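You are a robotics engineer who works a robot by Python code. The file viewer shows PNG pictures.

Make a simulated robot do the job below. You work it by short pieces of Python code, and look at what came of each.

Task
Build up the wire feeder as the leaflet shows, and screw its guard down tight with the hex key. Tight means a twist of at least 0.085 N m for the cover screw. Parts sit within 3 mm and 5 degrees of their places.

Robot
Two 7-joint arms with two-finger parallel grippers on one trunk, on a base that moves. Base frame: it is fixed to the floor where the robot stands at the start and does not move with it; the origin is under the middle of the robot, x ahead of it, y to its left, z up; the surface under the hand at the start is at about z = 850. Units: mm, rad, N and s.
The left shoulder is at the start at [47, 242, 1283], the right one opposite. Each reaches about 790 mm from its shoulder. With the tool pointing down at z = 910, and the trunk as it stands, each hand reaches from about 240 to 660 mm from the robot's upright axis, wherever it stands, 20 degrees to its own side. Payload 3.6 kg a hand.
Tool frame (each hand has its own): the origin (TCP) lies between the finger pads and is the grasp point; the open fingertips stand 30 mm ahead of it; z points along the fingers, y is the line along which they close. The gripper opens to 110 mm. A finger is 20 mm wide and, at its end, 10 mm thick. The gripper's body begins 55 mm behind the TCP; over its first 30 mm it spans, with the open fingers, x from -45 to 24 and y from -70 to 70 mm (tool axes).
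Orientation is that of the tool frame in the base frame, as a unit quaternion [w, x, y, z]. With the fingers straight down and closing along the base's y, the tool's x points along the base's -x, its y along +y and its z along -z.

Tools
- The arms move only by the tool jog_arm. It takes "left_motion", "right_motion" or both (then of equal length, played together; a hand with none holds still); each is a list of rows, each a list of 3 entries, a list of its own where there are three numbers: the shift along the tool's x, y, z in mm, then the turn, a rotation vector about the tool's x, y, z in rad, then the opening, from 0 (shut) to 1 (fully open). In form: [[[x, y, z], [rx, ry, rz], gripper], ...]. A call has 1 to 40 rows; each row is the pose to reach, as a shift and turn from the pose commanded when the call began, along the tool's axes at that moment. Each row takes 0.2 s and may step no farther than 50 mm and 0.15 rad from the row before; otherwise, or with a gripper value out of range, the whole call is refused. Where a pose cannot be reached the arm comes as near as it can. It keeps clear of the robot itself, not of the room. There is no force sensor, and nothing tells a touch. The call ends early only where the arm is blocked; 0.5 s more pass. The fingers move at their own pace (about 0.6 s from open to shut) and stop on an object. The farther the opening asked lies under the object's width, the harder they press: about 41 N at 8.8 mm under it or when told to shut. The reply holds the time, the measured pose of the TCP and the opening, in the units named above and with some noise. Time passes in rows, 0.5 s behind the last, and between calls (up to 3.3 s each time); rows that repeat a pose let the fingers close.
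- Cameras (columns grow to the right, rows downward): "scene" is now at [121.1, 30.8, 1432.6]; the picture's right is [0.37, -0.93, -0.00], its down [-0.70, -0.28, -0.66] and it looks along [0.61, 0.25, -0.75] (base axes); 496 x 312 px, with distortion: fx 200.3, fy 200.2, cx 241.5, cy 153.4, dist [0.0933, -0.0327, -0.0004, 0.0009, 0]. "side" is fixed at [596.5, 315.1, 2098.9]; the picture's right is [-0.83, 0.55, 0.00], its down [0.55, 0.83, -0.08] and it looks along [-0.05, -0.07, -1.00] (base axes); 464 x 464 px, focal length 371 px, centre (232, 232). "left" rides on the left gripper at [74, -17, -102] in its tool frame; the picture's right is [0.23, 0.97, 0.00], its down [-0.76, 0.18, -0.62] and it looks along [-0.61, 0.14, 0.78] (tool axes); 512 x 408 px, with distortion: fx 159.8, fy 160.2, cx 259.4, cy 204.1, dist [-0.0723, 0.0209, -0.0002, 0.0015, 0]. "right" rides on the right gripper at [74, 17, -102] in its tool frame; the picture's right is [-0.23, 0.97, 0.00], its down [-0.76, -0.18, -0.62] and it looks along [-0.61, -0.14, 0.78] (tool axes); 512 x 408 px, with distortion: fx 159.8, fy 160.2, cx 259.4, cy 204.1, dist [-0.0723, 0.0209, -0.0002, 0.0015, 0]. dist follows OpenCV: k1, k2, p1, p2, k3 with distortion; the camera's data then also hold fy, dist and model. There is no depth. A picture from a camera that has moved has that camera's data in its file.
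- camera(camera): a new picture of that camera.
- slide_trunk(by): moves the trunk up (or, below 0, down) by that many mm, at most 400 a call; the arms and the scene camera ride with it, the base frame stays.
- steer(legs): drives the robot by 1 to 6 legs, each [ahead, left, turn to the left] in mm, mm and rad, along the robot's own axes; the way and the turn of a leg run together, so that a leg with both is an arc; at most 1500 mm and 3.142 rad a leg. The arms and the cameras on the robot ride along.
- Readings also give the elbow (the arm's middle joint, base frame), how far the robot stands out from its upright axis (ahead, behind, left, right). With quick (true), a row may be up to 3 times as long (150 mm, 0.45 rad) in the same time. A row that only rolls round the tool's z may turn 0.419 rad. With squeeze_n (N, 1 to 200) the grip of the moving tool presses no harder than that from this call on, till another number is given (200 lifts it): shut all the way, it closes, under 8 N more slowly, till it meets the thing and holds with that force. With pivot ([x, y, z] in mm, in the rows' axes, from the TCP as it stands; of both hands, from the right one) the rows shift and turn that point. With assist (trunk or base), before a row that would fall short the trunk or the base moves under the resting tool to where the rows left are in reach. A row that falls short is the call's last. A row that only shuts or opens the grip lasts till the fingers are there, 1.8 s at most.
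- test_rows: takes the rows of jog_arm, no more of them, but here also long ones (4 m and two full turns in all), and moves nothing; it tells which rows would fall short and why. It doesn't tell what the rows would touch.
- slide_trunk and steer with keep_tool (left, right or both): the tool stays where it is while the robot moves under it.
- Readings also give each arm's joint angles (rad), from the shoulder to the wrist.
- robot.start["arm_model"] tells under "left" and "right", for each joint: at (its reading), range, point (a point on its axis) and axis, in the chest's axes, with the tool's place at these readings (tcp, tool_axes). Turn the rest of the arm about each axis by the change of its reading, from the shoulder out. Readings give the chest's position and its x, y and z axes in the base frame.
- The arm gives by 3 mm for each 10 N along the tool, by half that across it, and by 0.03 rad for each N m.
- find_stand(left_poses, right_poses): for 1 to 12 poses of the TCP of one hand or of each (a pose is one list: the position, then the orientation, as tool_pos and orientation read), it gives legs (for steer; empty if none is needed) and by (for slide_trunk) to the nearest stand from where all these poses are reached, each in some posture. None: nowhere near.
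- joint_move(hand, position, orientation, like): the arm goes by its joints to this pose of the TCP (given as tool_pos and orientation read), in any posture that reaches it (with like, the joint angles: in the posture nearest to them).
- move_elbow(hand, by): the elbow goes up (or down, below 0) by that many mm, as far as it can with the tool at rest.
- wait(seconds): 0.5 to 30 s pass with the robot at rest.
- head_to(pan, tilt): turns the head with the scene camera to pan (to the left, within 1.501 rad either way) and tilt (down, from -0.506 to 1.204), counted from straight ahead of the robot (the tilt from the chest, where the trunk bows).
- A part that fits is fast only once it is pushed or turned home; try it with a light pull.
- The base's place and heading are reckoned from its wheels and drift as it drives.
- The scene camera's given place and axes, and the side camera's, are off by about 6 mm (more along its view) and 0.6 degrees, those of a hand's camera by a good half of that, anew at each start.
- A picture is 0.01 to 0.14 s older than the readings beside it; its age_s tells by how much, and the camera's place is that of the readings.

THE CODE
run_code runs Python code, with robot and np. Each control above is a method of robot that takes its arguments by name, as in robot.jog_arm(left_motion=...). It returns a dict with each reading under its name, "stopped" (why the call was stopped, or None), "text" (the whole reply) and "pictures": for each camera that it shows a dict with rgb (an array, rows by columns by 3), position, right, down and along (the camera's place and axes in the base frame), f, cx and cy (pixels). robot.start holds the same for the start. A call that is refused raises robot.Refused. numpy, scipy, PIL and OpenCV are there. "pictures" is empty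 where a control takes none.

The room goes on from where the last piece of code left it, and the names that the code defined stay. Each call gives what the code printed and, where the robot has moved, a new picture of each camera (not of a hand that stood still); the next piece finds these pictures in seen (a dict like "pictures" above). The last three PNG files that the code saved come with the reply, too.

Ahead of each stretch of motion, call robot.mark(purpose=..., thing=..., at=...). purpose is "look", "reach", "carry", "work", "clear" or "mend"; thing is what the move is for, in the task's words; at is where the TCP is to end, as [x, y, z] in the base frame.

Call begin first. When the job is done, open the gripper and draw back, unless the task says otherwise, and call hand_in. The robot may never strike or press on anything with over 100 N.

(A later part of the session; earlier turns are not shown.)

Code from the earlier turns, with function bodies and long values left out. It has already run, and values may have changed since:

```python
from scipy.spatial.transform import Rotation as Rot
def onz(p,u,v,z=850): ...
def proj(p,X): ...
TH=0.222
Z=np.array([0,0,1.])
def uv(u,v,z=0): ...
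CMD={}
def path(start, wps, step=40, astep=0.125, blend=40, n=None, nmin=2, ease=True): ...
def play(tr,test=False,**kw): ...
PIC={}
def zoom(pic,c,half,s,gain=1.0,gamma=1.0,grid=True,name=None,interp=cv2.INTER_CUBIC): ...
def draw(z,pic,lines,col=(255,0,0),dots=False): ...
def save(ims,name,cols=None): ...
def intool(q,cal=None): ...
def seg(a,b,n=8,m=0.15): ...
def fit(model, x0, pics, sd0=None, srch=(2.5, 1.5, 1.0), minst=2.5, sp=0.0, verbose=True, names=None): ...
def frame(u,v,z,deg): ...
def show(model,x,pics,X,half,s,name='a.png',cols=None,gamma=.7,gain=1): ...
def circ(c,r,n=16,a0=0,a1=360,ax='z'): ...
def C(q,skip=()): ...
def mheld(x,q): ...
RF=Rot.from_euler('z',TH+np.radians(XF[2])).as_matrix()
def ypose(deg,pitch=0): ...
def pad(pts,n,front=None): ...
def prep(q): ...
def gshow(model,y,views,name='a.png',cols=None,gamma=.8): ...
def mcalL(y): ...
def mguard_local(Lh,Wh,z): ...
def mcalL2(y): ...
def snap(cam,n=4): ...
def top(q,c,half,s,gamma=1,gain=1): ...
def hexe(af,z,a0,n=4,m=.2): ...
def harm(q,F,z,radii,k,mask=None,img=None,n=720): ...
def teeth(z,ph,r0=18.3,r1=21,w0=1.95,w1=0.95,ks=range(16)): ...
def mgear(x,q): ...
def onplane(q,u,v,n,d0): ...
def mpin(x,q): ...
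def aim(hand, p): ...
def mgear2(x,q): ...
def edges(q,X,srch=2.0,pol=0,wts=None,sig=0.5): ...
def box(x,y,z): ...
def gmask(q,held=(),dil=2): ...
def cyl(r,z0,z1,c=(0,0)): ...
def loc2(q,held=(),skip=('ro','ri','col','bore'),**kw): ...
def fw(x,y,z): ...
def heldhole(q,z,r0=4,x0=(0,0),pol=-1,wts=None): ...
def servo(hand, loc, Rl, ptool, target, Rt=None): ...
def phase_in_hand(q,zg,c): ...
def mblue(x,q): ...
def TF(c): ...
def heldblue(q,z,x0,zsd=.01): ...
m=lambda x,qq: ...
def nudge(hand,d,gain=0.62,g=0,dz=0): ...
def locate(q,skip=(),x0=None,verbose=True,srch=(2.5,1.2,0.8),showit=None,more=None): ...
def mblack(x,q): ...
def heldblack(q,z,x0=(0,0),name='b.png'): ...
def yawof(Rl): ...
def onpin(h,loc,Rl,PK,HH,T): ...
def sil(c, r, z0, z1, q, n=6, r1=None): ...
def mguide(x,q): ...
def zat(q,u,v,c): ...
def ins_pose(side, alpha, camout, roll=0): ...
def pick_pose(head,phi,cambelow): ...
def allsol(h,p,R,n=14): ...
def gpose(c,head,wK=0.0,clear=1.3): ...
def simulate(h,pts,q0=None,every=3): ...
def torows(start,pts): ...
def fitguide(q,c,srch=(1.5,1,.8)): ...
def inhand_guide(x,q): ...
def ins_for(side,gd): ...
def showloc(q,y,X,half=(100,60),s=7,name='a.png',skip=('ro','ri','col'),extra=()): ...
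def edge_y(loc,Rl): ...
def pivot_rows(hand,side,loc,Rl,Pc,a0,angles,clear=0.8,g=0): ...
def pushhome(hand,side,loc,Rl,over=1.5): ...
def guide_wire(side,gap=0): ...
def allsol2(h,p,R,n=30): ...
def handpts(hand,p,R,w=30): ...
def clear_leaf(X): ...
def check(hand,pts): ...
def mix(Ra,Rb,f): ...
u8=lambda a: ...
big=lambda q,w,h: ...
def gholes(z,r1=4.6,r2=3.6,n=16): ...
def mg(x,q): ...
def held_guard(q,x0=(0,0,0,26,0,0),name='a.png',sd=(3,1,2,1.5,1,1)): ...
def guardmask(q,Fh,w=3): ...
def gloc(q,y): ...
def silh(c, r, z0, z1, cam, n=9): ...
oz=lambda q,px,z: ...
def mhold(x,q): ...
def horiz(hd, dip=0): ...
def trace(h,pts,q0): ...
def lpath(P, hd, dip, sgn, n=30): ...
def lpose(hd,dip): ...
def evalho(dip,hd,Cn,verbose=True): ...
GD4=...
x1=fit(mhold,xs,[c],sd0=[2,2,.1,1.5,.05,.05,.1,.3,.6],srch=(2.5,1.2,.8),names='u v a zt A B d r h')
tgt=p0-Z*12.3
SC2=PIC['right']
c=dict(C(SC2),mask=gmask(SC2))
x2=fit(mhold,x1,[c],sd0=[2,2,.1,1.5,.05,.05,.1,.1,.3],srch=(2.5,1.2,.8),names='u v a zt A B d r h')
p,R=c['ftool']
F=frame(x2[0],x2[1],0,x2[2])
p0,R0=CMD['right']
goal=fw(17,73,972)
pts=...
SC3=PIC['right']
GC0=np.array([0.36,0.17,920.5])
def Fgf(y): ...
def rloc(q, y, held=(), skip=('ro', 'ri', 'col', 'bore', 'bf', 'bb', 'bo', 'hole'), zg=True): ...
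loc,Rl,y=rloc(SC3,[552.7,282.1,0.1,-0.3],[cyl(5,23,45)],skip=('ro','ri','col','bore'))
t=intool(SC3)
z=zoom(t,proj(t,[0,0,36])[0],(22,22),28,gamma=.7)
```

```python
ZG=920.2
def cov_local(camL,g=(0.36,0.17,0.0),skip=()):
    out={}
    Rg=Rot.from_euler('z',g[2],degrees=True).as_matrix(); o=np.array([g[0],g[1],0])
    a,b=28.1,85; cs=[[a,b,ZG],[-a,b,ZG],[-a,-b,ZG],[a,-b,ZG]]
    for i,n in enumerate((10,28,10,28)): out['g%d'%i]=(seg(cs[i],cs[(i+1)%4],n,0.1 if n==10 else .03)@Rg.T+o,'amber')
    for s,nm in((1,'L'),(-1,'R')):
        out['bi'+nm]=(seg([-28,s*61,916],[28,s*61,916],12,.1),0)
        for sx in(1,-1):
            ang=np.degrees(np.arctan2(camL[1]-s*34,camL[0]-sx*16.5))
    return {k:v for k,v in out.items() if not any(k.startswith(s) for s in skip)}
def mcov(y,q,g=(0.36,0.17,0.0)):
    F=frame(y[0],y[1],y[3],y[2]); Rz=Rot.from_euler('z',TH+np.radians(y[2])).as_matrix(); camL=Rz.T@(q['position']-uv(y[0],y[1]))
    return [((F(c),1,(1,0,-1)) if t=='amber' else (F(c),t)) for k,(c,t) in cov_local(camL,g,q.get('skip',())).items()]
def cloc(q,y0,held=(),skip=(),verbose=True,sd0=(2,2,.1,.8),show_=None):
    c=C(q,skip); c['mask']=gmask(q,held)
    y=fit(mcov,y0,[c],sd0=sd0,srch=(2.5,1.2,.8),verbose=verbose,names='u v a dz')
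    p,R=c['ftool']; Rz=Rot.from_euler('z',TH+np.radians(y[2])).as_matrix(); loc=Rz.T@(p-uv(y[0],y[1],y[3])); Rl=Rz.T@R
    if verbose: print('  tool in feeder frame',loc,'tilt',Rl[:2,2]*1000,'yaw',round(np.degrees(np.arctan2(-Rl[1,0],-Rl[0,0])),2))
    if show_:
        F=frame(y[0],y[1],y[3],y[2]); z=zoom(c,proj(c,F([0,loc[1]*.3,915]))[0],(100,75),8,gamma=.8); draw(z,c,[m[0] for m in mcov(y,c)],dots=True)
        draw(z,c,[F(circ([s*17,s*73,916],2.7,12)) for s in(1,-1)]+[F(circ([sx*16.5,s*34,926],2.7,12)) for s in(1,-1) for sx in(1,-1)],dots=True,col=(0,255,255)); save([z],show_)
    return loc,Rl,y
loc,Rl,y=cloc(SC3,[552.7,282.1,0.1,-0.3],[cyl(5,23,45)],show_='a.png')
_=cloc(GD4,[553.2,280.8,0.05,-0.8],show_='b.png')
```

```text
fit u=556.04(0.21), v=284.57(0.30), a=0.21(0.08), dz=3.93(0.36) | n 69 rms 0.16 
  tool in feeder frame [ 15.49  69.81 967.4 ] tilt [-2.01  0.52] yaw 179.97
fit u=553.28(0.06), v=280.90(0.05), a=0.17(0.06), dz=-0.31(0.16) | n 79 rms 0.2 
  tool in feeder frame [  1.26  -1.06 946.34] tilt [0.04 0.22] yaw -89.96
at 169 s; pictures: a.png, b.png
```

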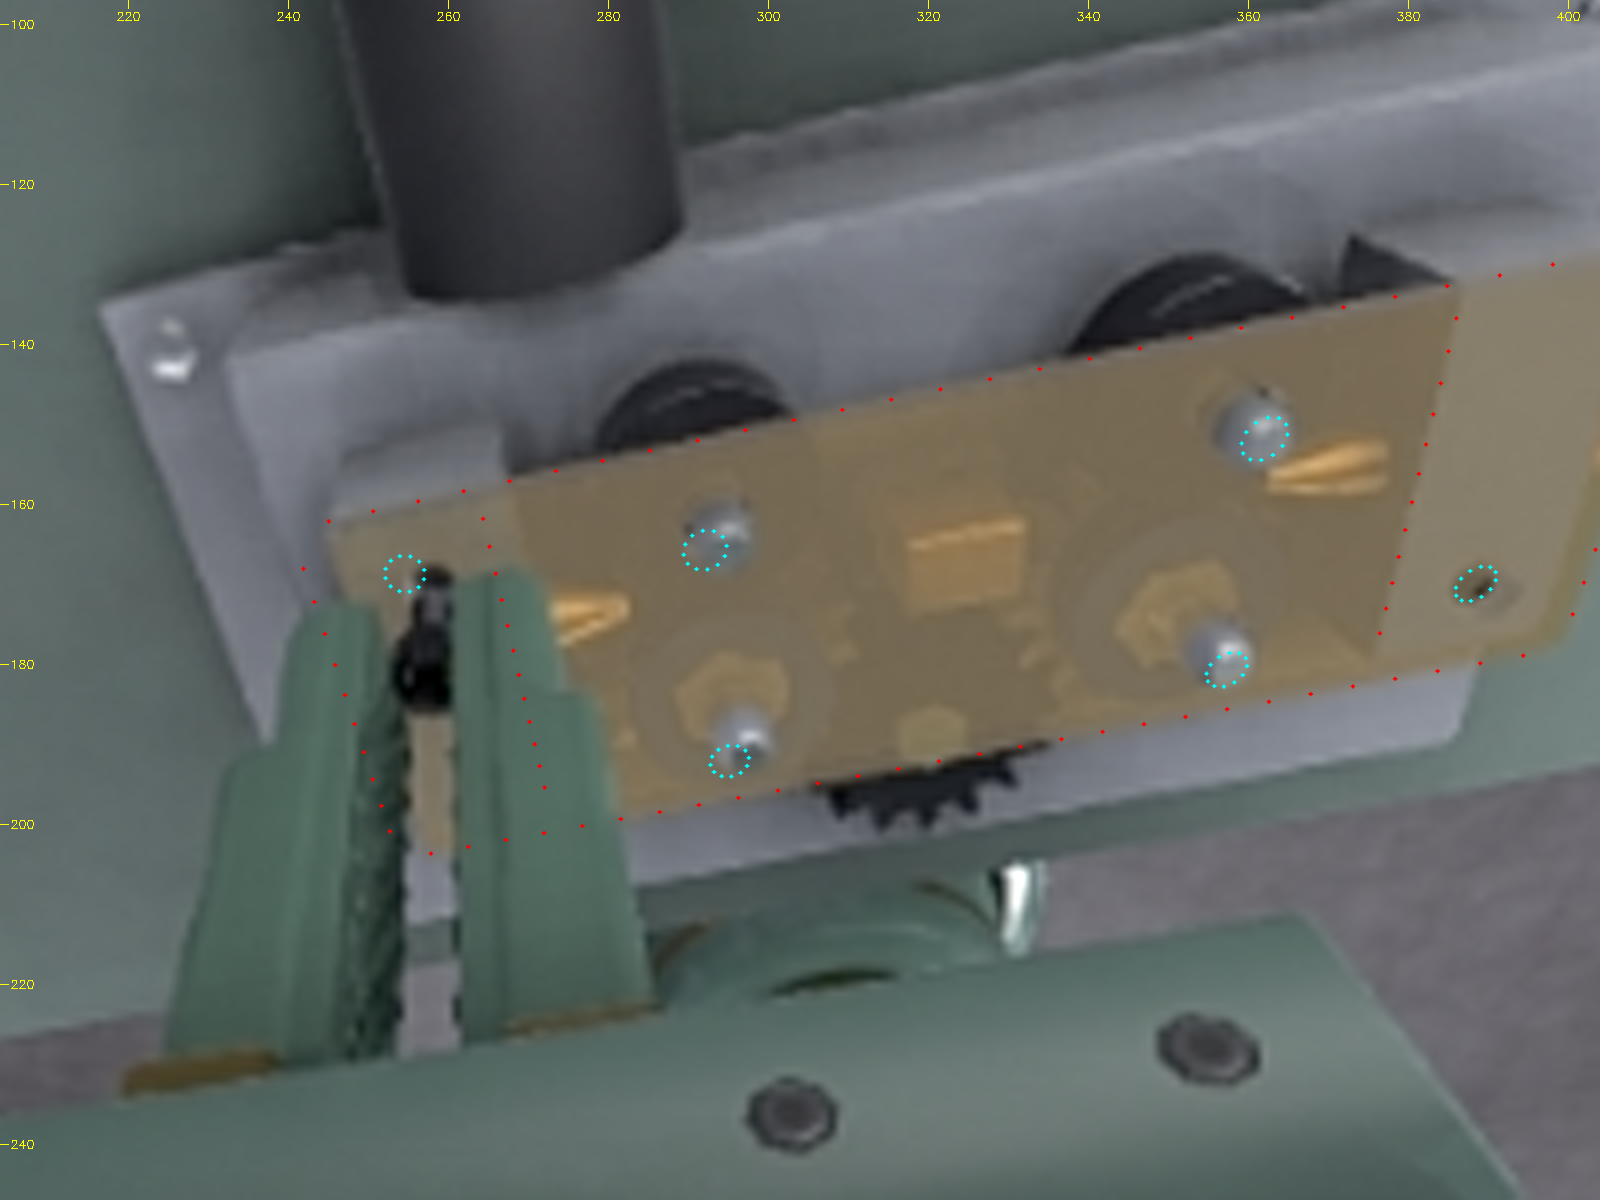

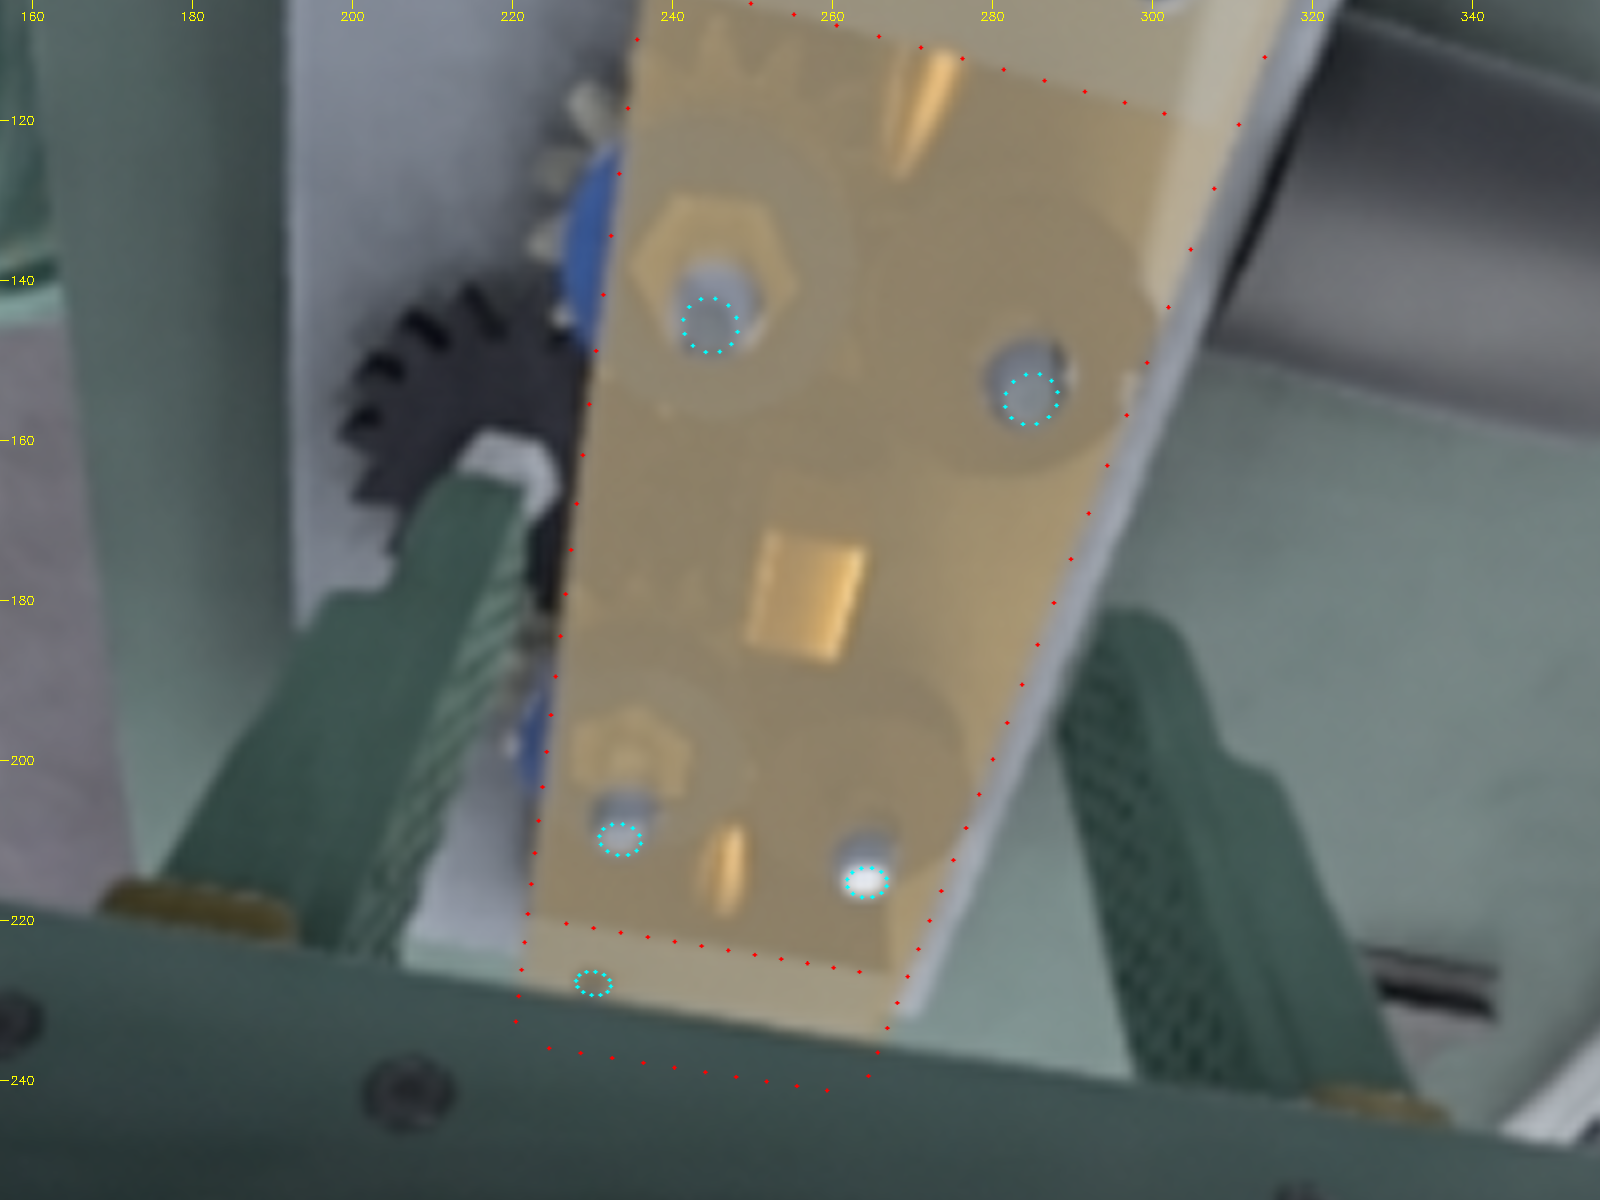

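```python
def mdeck(x,q):
    # x: deck front, back, half length, height ; base front, back, half length, height
    F=q['F']; out=[]
    for (a,b,h,z) in (x[:4],x[4:8]):
        cs=[[b,h,z],[a,h,z],[a,-h,z],[b,-h,z]]
        for i in range(4):
            if (z>870 and ('d%d'%i) in q['use']) or (z<870 and ('b%d'%i) in q['use']): out.append((F(seg(cs[i],cs[(i+1)%4],14 if i%2==0 else 24,.06)),0))
    return out
c1=C(GD4); c1['mask']=gmask(GD4); c1['F']=frame(553.26,280.8,-0.82,0.03)
c2=C(SC3); c2['mask']=gmask(SC3,[cyl(5,23,45)]); c2['F']=frame(552.78,281.15,-0.93,0.19)
def tof(c,F,px,z):
    P=onz(c,*px,z+F([0,0,0])[0][2]); O=F([0,0,0])[0]; A=np.array([F([1,0,0])[0]-O,F([0,1,0])[0]-O,Z]); return A@(P-O)
print('deck',[tof(c1,c1['F'],px,890).round(1) for px in([192.3,22],[336.5,69])],[tof(c2,c2['F'],px,890).round(1) for px in([232.5,141.5],[386,189.5])])
print('base',[tof(c1,c1['F'],px,854).round(1) for px in([342,37.5],[198,10])],[tof(c2,c2['F'],px,854).round(1) for px in([216,134.5],)])
```

```text
deck [array([-68.9,  99.6, 890. ]), array([ 42.9,  99.6, 890. ])] [array([ 45.2,  97.5, 890. ]), array([-68.6, -98.6, 890. ])]
base [array([ 49.3, 125.4, 854. ]), array([-76.1, 112.3, 854. ])] [array([ 49.9, 124.9, 854. ])]
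at 169 s; pictures: none, as the robot has not moved
```

```python
def withF(q,held=()):
    qq=dict(q); qq['mask']=gmask(q,held); loc,Rl,y=locate(qq,('ro','ri','col'),verbose=False)
    c=C(q); c['mask']=qq['mask']; c['F']=frame(y[0],y[1],y[3],y[2]); return c
cs_=[]
for nm in ['FC','FA','FB','FE3','FE4','FE1','FE2']:
    try:
        c=withF(globals()[nm]); c['use']=('d0','d1','d2','d3','b0','b1','b2','b3'); cs_.append(c)
    except Exception as e: print(nm,e)
x0=[-68.5,44,99,890,-76,49.7,125,854]
zs=[]
for c in cs_[:6]:
    z=zoom(c,proj(c,c['F']([-10,0,880]))[0],(130,95),2.5 if False else 2,gamma=.8); draw(z,c,[m[0] for m in mdeck(x0,c)],dots=True); zs.append(z)
save(zs,'a.png',3)
```

```text
at 169 s; pictures: a.png
```

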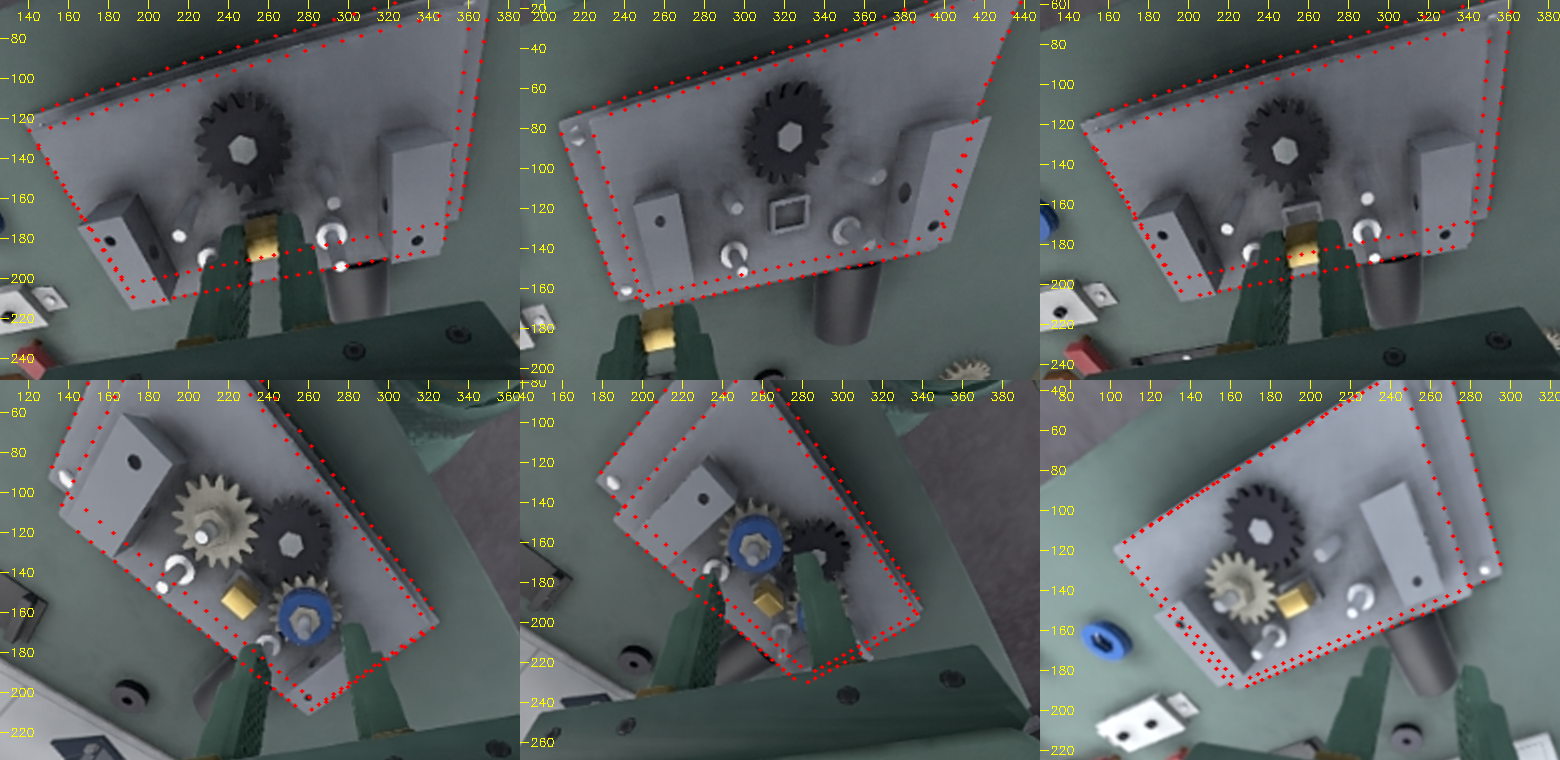

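```python
def hidden(P,cam,boxes):
    P=np.atleast_2d(P); d=cam-P; h=np.zeros(len(P),bool)
    for lo_,hi_ in boxes:
        with np.errstate(divide='ignore',invalid='ignore'):
            t1=(np.array(lo_)-P)/d; t2=(np.array(hi_)-P)/d
        tn=np.minimum(t1,t2).max(1); tf=np.maximum(t1,t2).min(1); h|=(tn<tf)&(tf>0)&(tn<1)
    return h
TOPBOX=[([-32,-89,891],[32,89,924]),([-11,-101,895],[11,101,914]),([-58,-27,891],[0,27,903]),([-36,-54,891],[36,54,912])]
MOTOR=[([44.5,6,850],[112,58,896])]
def runs(P,ok,n=3):
    out=[];cur=[]
    for p,o in zip(P,ok):
        if o: cur.append(p)
        else:
            if len(cur)>=n: out.append(np.array(cur))
            cur=[]
    if len(cur)>=n: out.append(np.array(cur))
    return out
def deck_local(x,camL,ref=(-68.5,44,99,890,-76,49.7,125,854)):
    out=[]
    for j,(a,b,h,z) in enumerate((x[:4],x[4:8])):
        ra,rb,rh,rz=ref[4*j:4*j+4]
        cs=[[b,h,z],[a,h,z],[a,-h,z],[b,-h,z]]; cr=[[rb,rh,rz],[ra,rh,rz],[ra,-rh,rz],[rb,-rh,rz]]
        for i in range(4):
            n=14 if i%2==0 else 24; P=seg(cs[i],cs[(i+1)%4],n,.05); Pr=seg(cr[i],cr[(i+1)%4],n,.05)
            bx=TOPBOX+MOTOR+([([-72.5,-103,856],[48,103,892])] if j else [])
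            out+=runs(P,~hidden(Pr,camL,bx))
    return out
def camloc(F,q):
    O=F([0,0,0])[0]; A=np.array([F([1,0,0])[0]-O,F([0,1,0])[0]-O,Z]); return A@(q['position']-O)
def mdeck(x,q): return [(q['F'](e),0) for e in deck_local(x,camloc(q['F'],q))]
XD=fit(mdeck,x0,cs_+[c1],sd0=[2,2,2,2,2,2,2,2],srch=(2,1.2,.8),names='df db dh dz bf bb bh bz')
zs=[]
for c in cs_[:5]+[c1]:
    z=zoom(c,proj(c,c['F']([-10,0,880]))[0],(105,85),3,gamma=.8); draw(z,c,[m[0] for m in mdeck(XD,c)],dots=True); zs.append(z)
save(zs,'a.png',3)
```

```text
fit df=-69.88(0.04), db=44.44(0.10), dh=99.68(0.07), dz=888.37(0.14), bf=-74.94(0.03), bb=49.72(2.00), bh=124.82(0.07), bz=853.83(0.20) | n 449 rms 0.27
at 169 s; pictures: a.png
```

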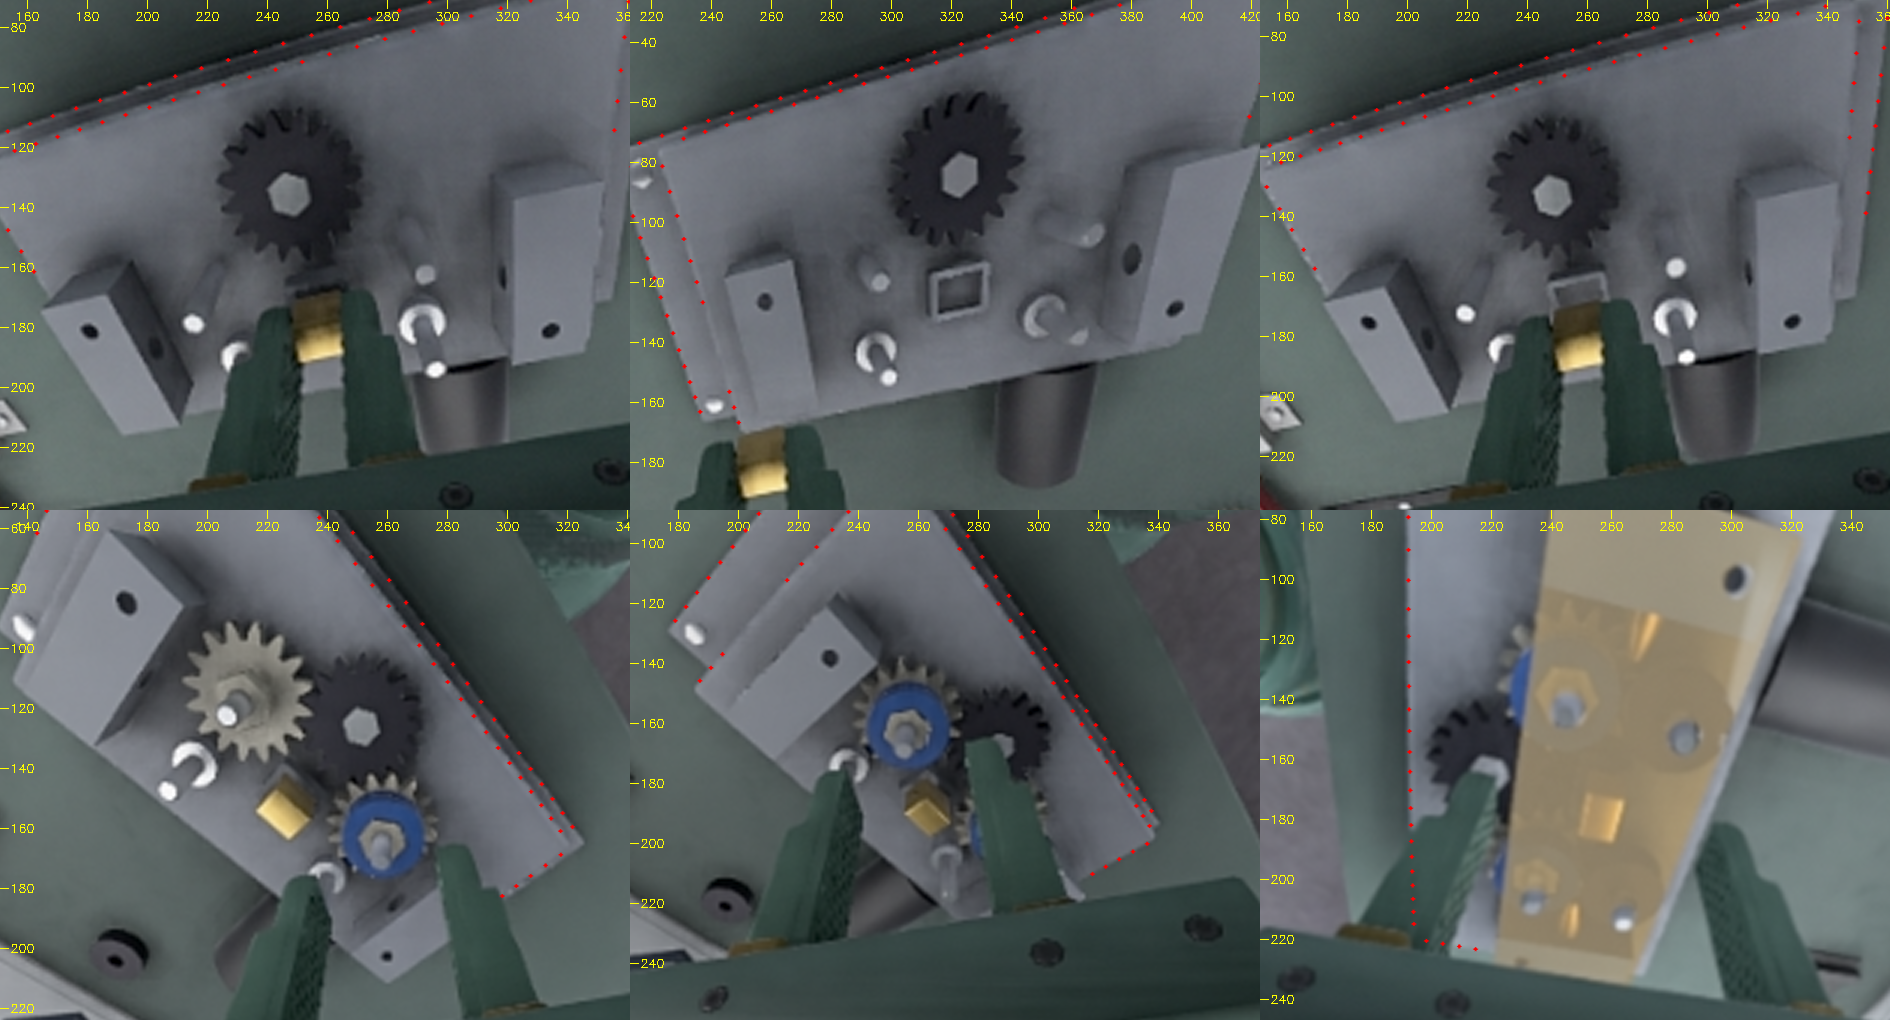

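```python
XD=np.array([-69.9,44.8,99.75,888.4,-74.95,49.9,124.85,853.85])
GP=[0.36,0.17,0.0,920.3]
def mcov(y,q,g=None):
    g=GP if g is None else g
    F=frame(y[0],y[1],y[3],y[2]); camL=camloc(frame(552.9,281.5,0,.1),q); out=[(F(e),0) for e in deck_local(XD,camL)]
    Rg=Rot.from_euler('z',g[2],degrees=True).as_matrix(); o=np.array([g[0],g[1],0])
    a,b=28.05,85; cs=[[a,b],[-a,b],[-a,-b],[a,-b]]; vis=[camL[1]>b,camL[0]<-a,camL[1]<-b,camL[0]>a]
    for i,n in enumerate((10,28,10,28)):
        if not vis[i]: out.append((F(seg(cs[i]+[g[3]],cs[(i+1)%4]+[g[3]],n,0.1 if n==10 else .03)@Rg.T+o),1,(1,0,-1)))
    for s in(1,-1):
        out.append((F(seg([-28,s*61,916],[28,s*61,916],12,.1)),0))
        for sx in(1,-1):
            ang=np.degrees(np.arctan2(camL[1]-s*34,camL[0]-sx*16.5))
    return out
loc,Rl,y=cloc(SC3,[552.7,281.5,0.1,-0.5],[cyl(5,23,45)],show_='a.png')
_=cloc(GD4,[553.2,280.8,0.05,-0.8])
c=C(SC3); c['mask']=gmask(SC3,[cyl(5,23,45)])
fit(lambda x,q:mcov(x[:4],q,x[4:]),list(y)+GP,[c],sd0=[2,2,.1,.8,.5,.5,.3,1],names='u v a dz gx gy ga gz')
c=C(GD4); c['mask']=gmask(GD4)
fit(lambda x,q:mcov(x[:4],q,x[4:]),list(_[2])+GP,[c],sd0=[2,2,.1,.8,.5,.5,.3,1],names='u v a dz gx gy ga gz')
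```

```text
fit u=552.67(0.09), v=281.12(0.11), a=0.23(0.05), dz=-0.52(0.14) | n 99 rms 0.23 
  tool in feeder frame [ 18.9   73.24 971.85] tilt [-2.    0.52] yaw 179.94
fit u=553.23(0.05), v=280.92(0.04), a=0.16(0.05), dz=-0.13(0.12) | n 113 rms 0.2 
  tool in feeder frame [  1.31  -1.08 946.16] tilt [0.04 0.22] yaw -89.96
fit u=552.58(0.09), v=281.14(0.11), a=0.23(0.05), dz=-1.00(0.16), gx=0.52(0.27), gy=0.12(0.26), ga=0.17(0.14), gz=921.17(0.33) | n 101 rms 0.18 
fit u=553.11(0.10), v=280.97(0.04), a=0.16(0.06), dz=-0.42(0.15), gx=0.44(0.12), gy=0.04(0.08), ga=0.03(0.08), gz=921.04(0.26) | n 113 rms 0.17
at 169 s; pictures: a.png
```

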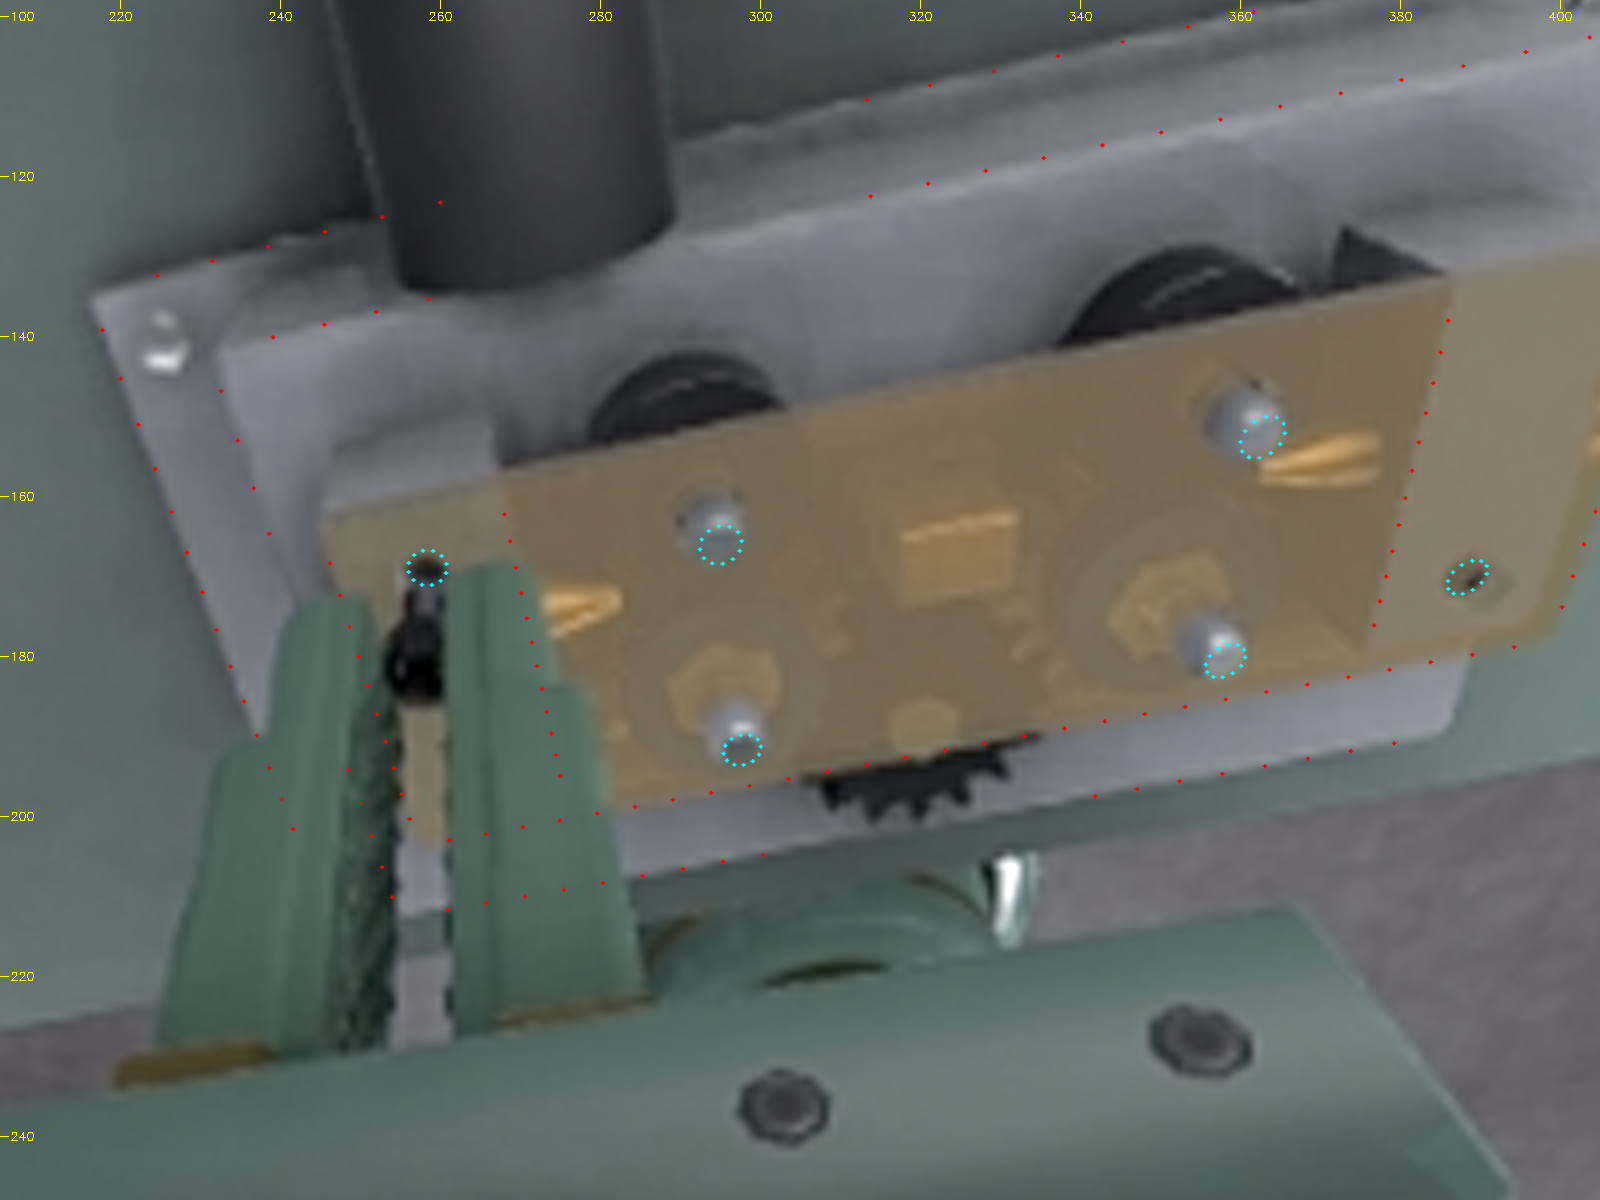

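```python
GP=[0.45,0.08,0.05,921.0]; MOTOR=[([44.5,6,850],[112,63,896])]
HS=[cyl(5,23,45)]; ps=np.array([0.2,0.1,43.5])
loc,Rl,y=cloc(SC3,y,HS); tip=loc+Rl@ps; print(tip)
r=nudge('right',np.array([17,73])-tip[:2],gain=0.7,dz=922.5-tip[2])
loc,Rl,y=cloc(PIC['right'],y,HS); tip=loc+Rl@ps; print('tip',tip)
def showtip(q,y,hole,name='b.png',zc=40):
    c=C(q); F=frame(y[0],y[1],y[3],y[2]); t=intool(q); z=zoom(t,proj(t,[0,0,zc])[0],(20,20),24,gamma=.7)
    draw(z,t,[circ([ps[0],ps[1],ps[2]-11.6],4.5,24),circ(ps,2.5,16),circ([ps[0],ps[1],ps[2]-19.5],4.5,24)],dots=True)
    draw(z,c,[F(circ([hole[0],hole[1],916],2.7,16)),F(circ([hole[0]+GP[0],hole[1]+GP[1],921],3.5,24))],dots=True,col=(0,255,255)); save([z],name)
showtip(PIC['right'],y,(17,73))
```

```text
fit u=552.60(0.08), v=281.13(0.10), a=0.25(0.05), dz=-0.94(0.13) | n 101 rms 0.19 
  tool in feeder frame [ 18.99  73.23 972.27] tilt [-2.    0.52] yaw 179.93
[ 19.1   73.15 928.77]
  nudge [-1.47 -0.11 -6.27]
stopped: None | clock 169.5
right uvz [569.78 354.24 966.9 ] err(uvz) [ 1.34 -1.02  1.17] rot err [0.0, 0.0, 0.0004] w 8.5 q [1.433, -0.342, -1.372, 1.429, 2.073, -2.283, -0.838]
fit u=552.73(0.09), v=280.47(0.10), a=0.19(0.05), dz=-0.09(0.12) | n 99 rms 0.17 
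  tool in feeder frame [ 16.8   73.42 966.53] tilt [-1.04  1.17] yaw 179.9
tip [ 16.95  73.37 923.03]
at 169 s; pictures: scene, right, side, b.png
```

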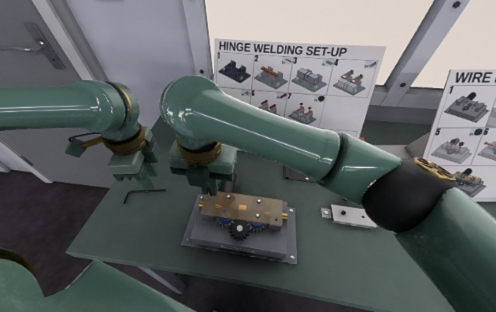

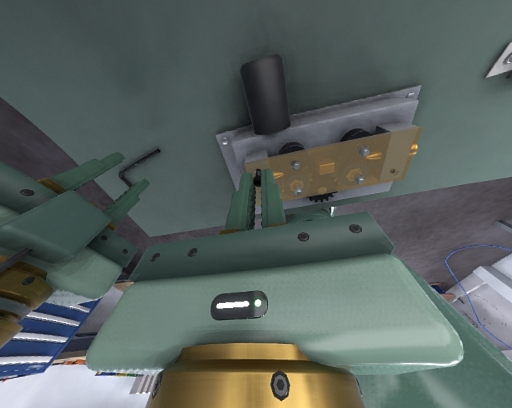

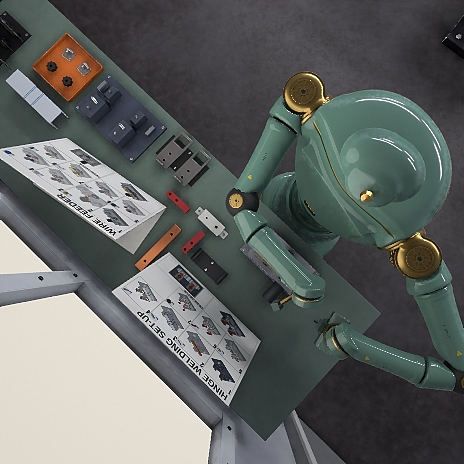

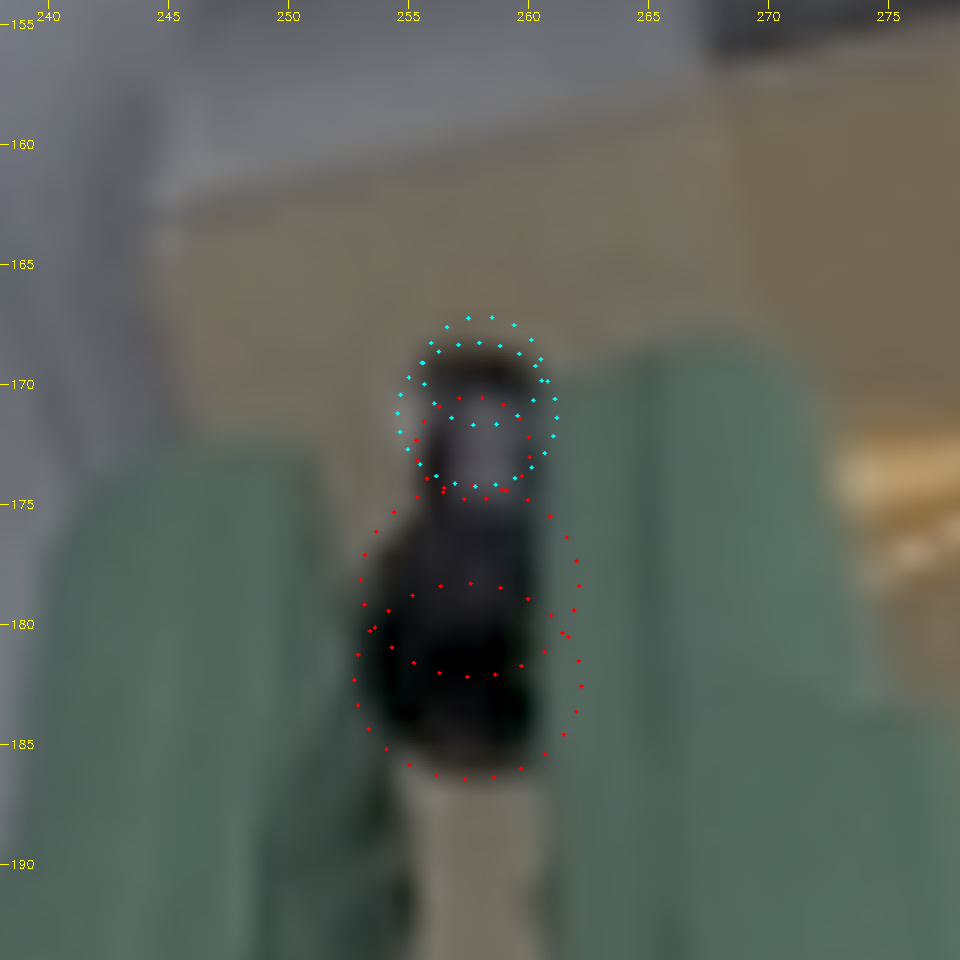

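```python
p0,R0=CMD['right']; d=RF@np.array([0.05,-0.25,0])
r=play({'right':[(p0+d+Z*dz,R0,0) for dz in(-2,-4.5,-7,-8.5)]})
loc,Rl,y=cloc(PIC['right'],y,HS); tip=loc+Rl@ps; print('tip',tip)
showtip(PIC['right'],y,(17,73))
```

```text
stopped: None | clock 170.6
right uvz [569.2  356.21 957.1 ] err(uvz) [ 0.71  1.21 -0.13] rot err [-0.002, -0.0002, 0.0004] w 8.5 q [1.412, -0.344, -1.381, 1.419, 2.046, -2.276, -0.852]
fit u=552.50(0.09), v=281.63(0.10), a=0.19(0.05), dz=-0.79(0.12) | n 96 rms 0.19 
  tool in feeder frame [ 17.32  73.87 957.96] tilt [ 0.25 -1.35] yaw 179.88
tip [ 17.53  73.71 914.46]
at 171 s; pictures: scene, right, side, b.png
```

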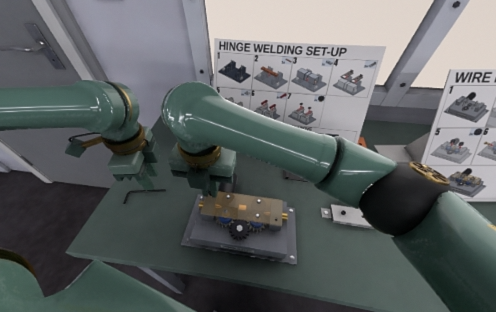

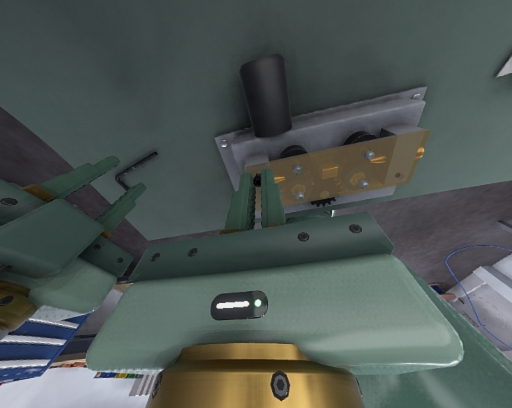

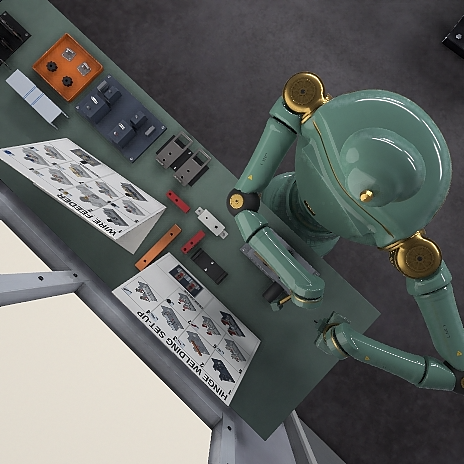

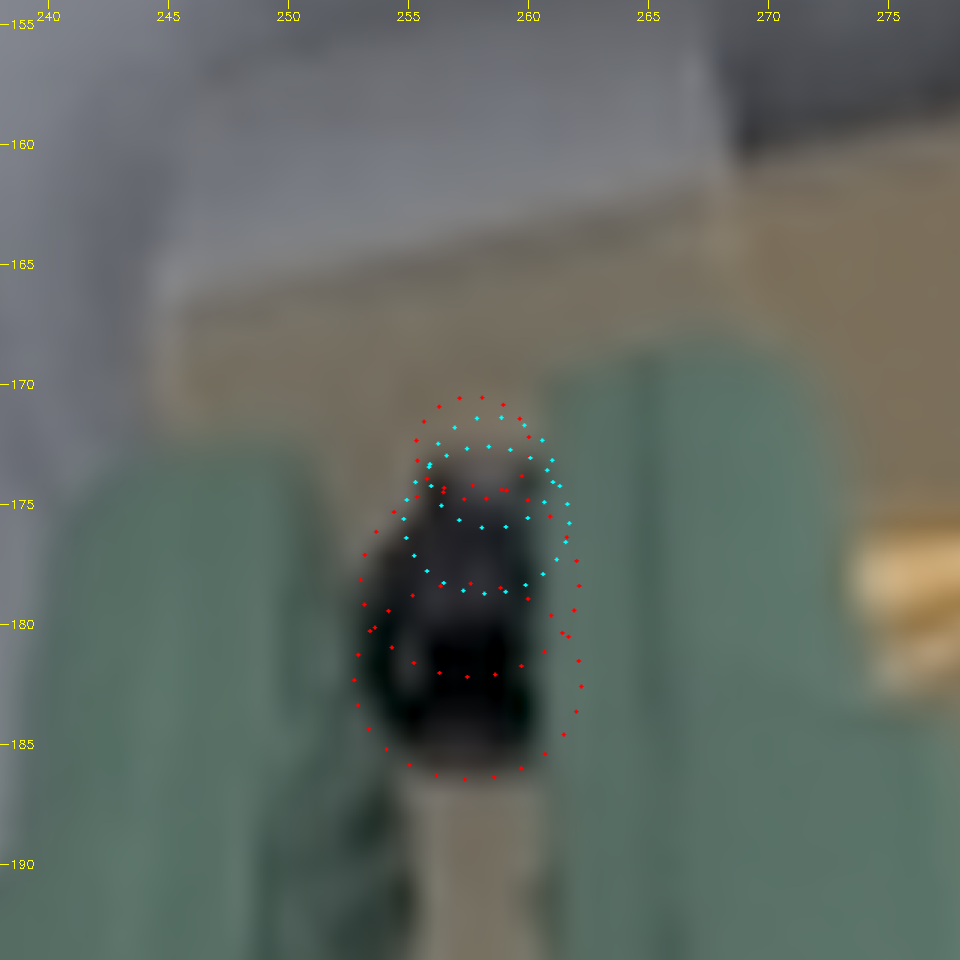

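```python
p0,R0=CMD['right']; d=RF@np.array([-0.35,-0.5,0])
r=play({'right':[(p0+d+Z*dz,R0,0) for dz in(-1,-2.5)]})
loc,Rl,y=cloc(PIC['right'],y,HS); tip=loc+Rl@ps; print('tip',tip)
showtip(PIC['right'],y,(17,73))
```

```text
stopped: None | clock 171.2
right uvz [568.62 356.35 955.8 ] err(uvz) [0.47 1.84 1.07] rot err [0.0022, -0.0018, 0.0024] w 8.5 q [1.408, -0.34, -1.382, 1.424, 2.04, -2.272, -0.853]
fit u=551.75(0.09), v=281.50(0.10), a=0.23(0.05), dz=-0.52(0.12) | n 97 rms 0.2 
  tool in feeder frame [ 17.09  73.21 956.74] tilt [2.25 1.37] yaw 179.89
tip [ 17.39  73.16 913.24]
at 171 s; pictures: scene, side, b.png
```

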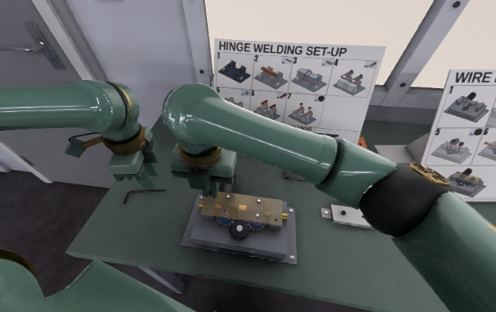

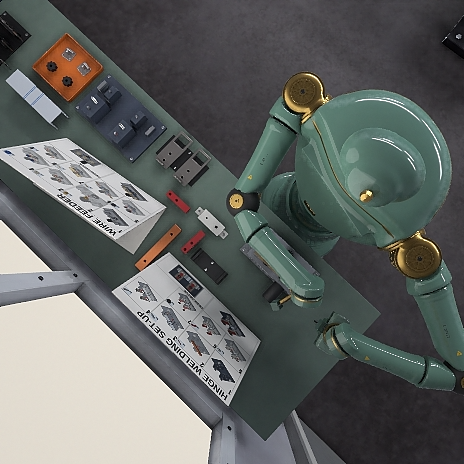

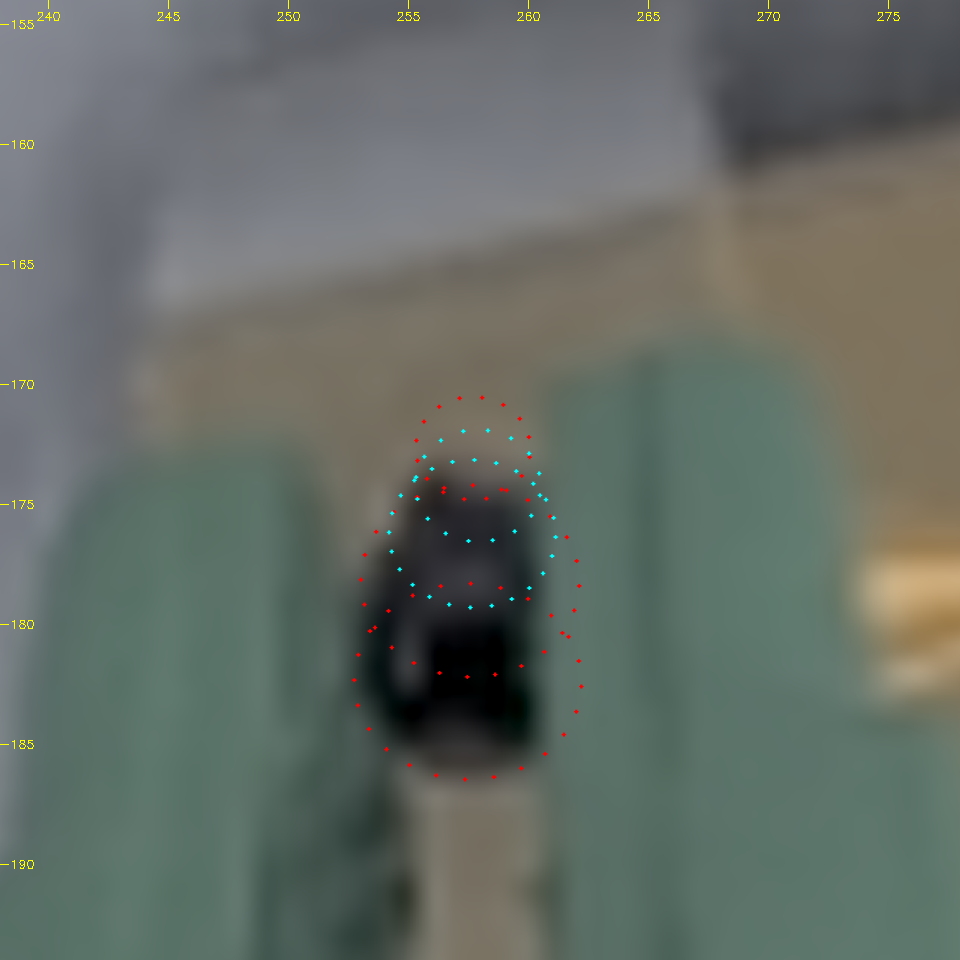

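```python
def rollpts(p,R0,deg,g,rate=0.33):
    a=np.radians(deg); n=int(np.ceil(abs(a)/rate))+1; w=np.ones(n)
    if n>=4: w[0]=.5; w[-1]=.5
    return [(p,R0@Rot.from_rotvec([0,0,a*f]).as_matrix(),g) for f in np.cumsum(w)/w.sum()]   # + is clockwise seen from above
p0,R0=CMD['right']; p1=p0-Z*0.6+RF@np.array([-0.2,0,0])
robot.mark(purpose="work",thing="first cover screw",at=p1.tolist())
pts=rollpts(p1,R0,180,0); pts[0]=(p1,R0@Rot.from_rotvec([0,0,0.12]).as_matrix(),0)
r=play({'right':pts})
loc,Rl,y=cloc(PIC['right'],y,HS); tip=loc+Rl@ps; print('tip',tip)
showtip(PIC['right'],y,(17,73)); cloc(PIC['right'],y,HS,verbose=False,show_='a.png')
```

```text
stopped: None | clock 173.8
right uvz [570.31 355.25 955.1 ] err(uvz) [2.37 0.74 0.97] rot err [0.0, 0.0, -0.0016] w 8.5 q [1.88, -0.346, -1.782, 1.424, 2.225, -1.592, 1.981]
fit u=553.56(0.04), v=282.63(0.08), a=-0.04(0.04), dz=0.20(0.10) | n 122 rms 0.16 
  tool in feeder frame [ 16.74  72.84 955.69] tilt [0.61 0.33] yaw -0.04
tip [ 16.57  72.95 912.19]
at 174 s; pictures: scene, right, side, b.png, a.png
```

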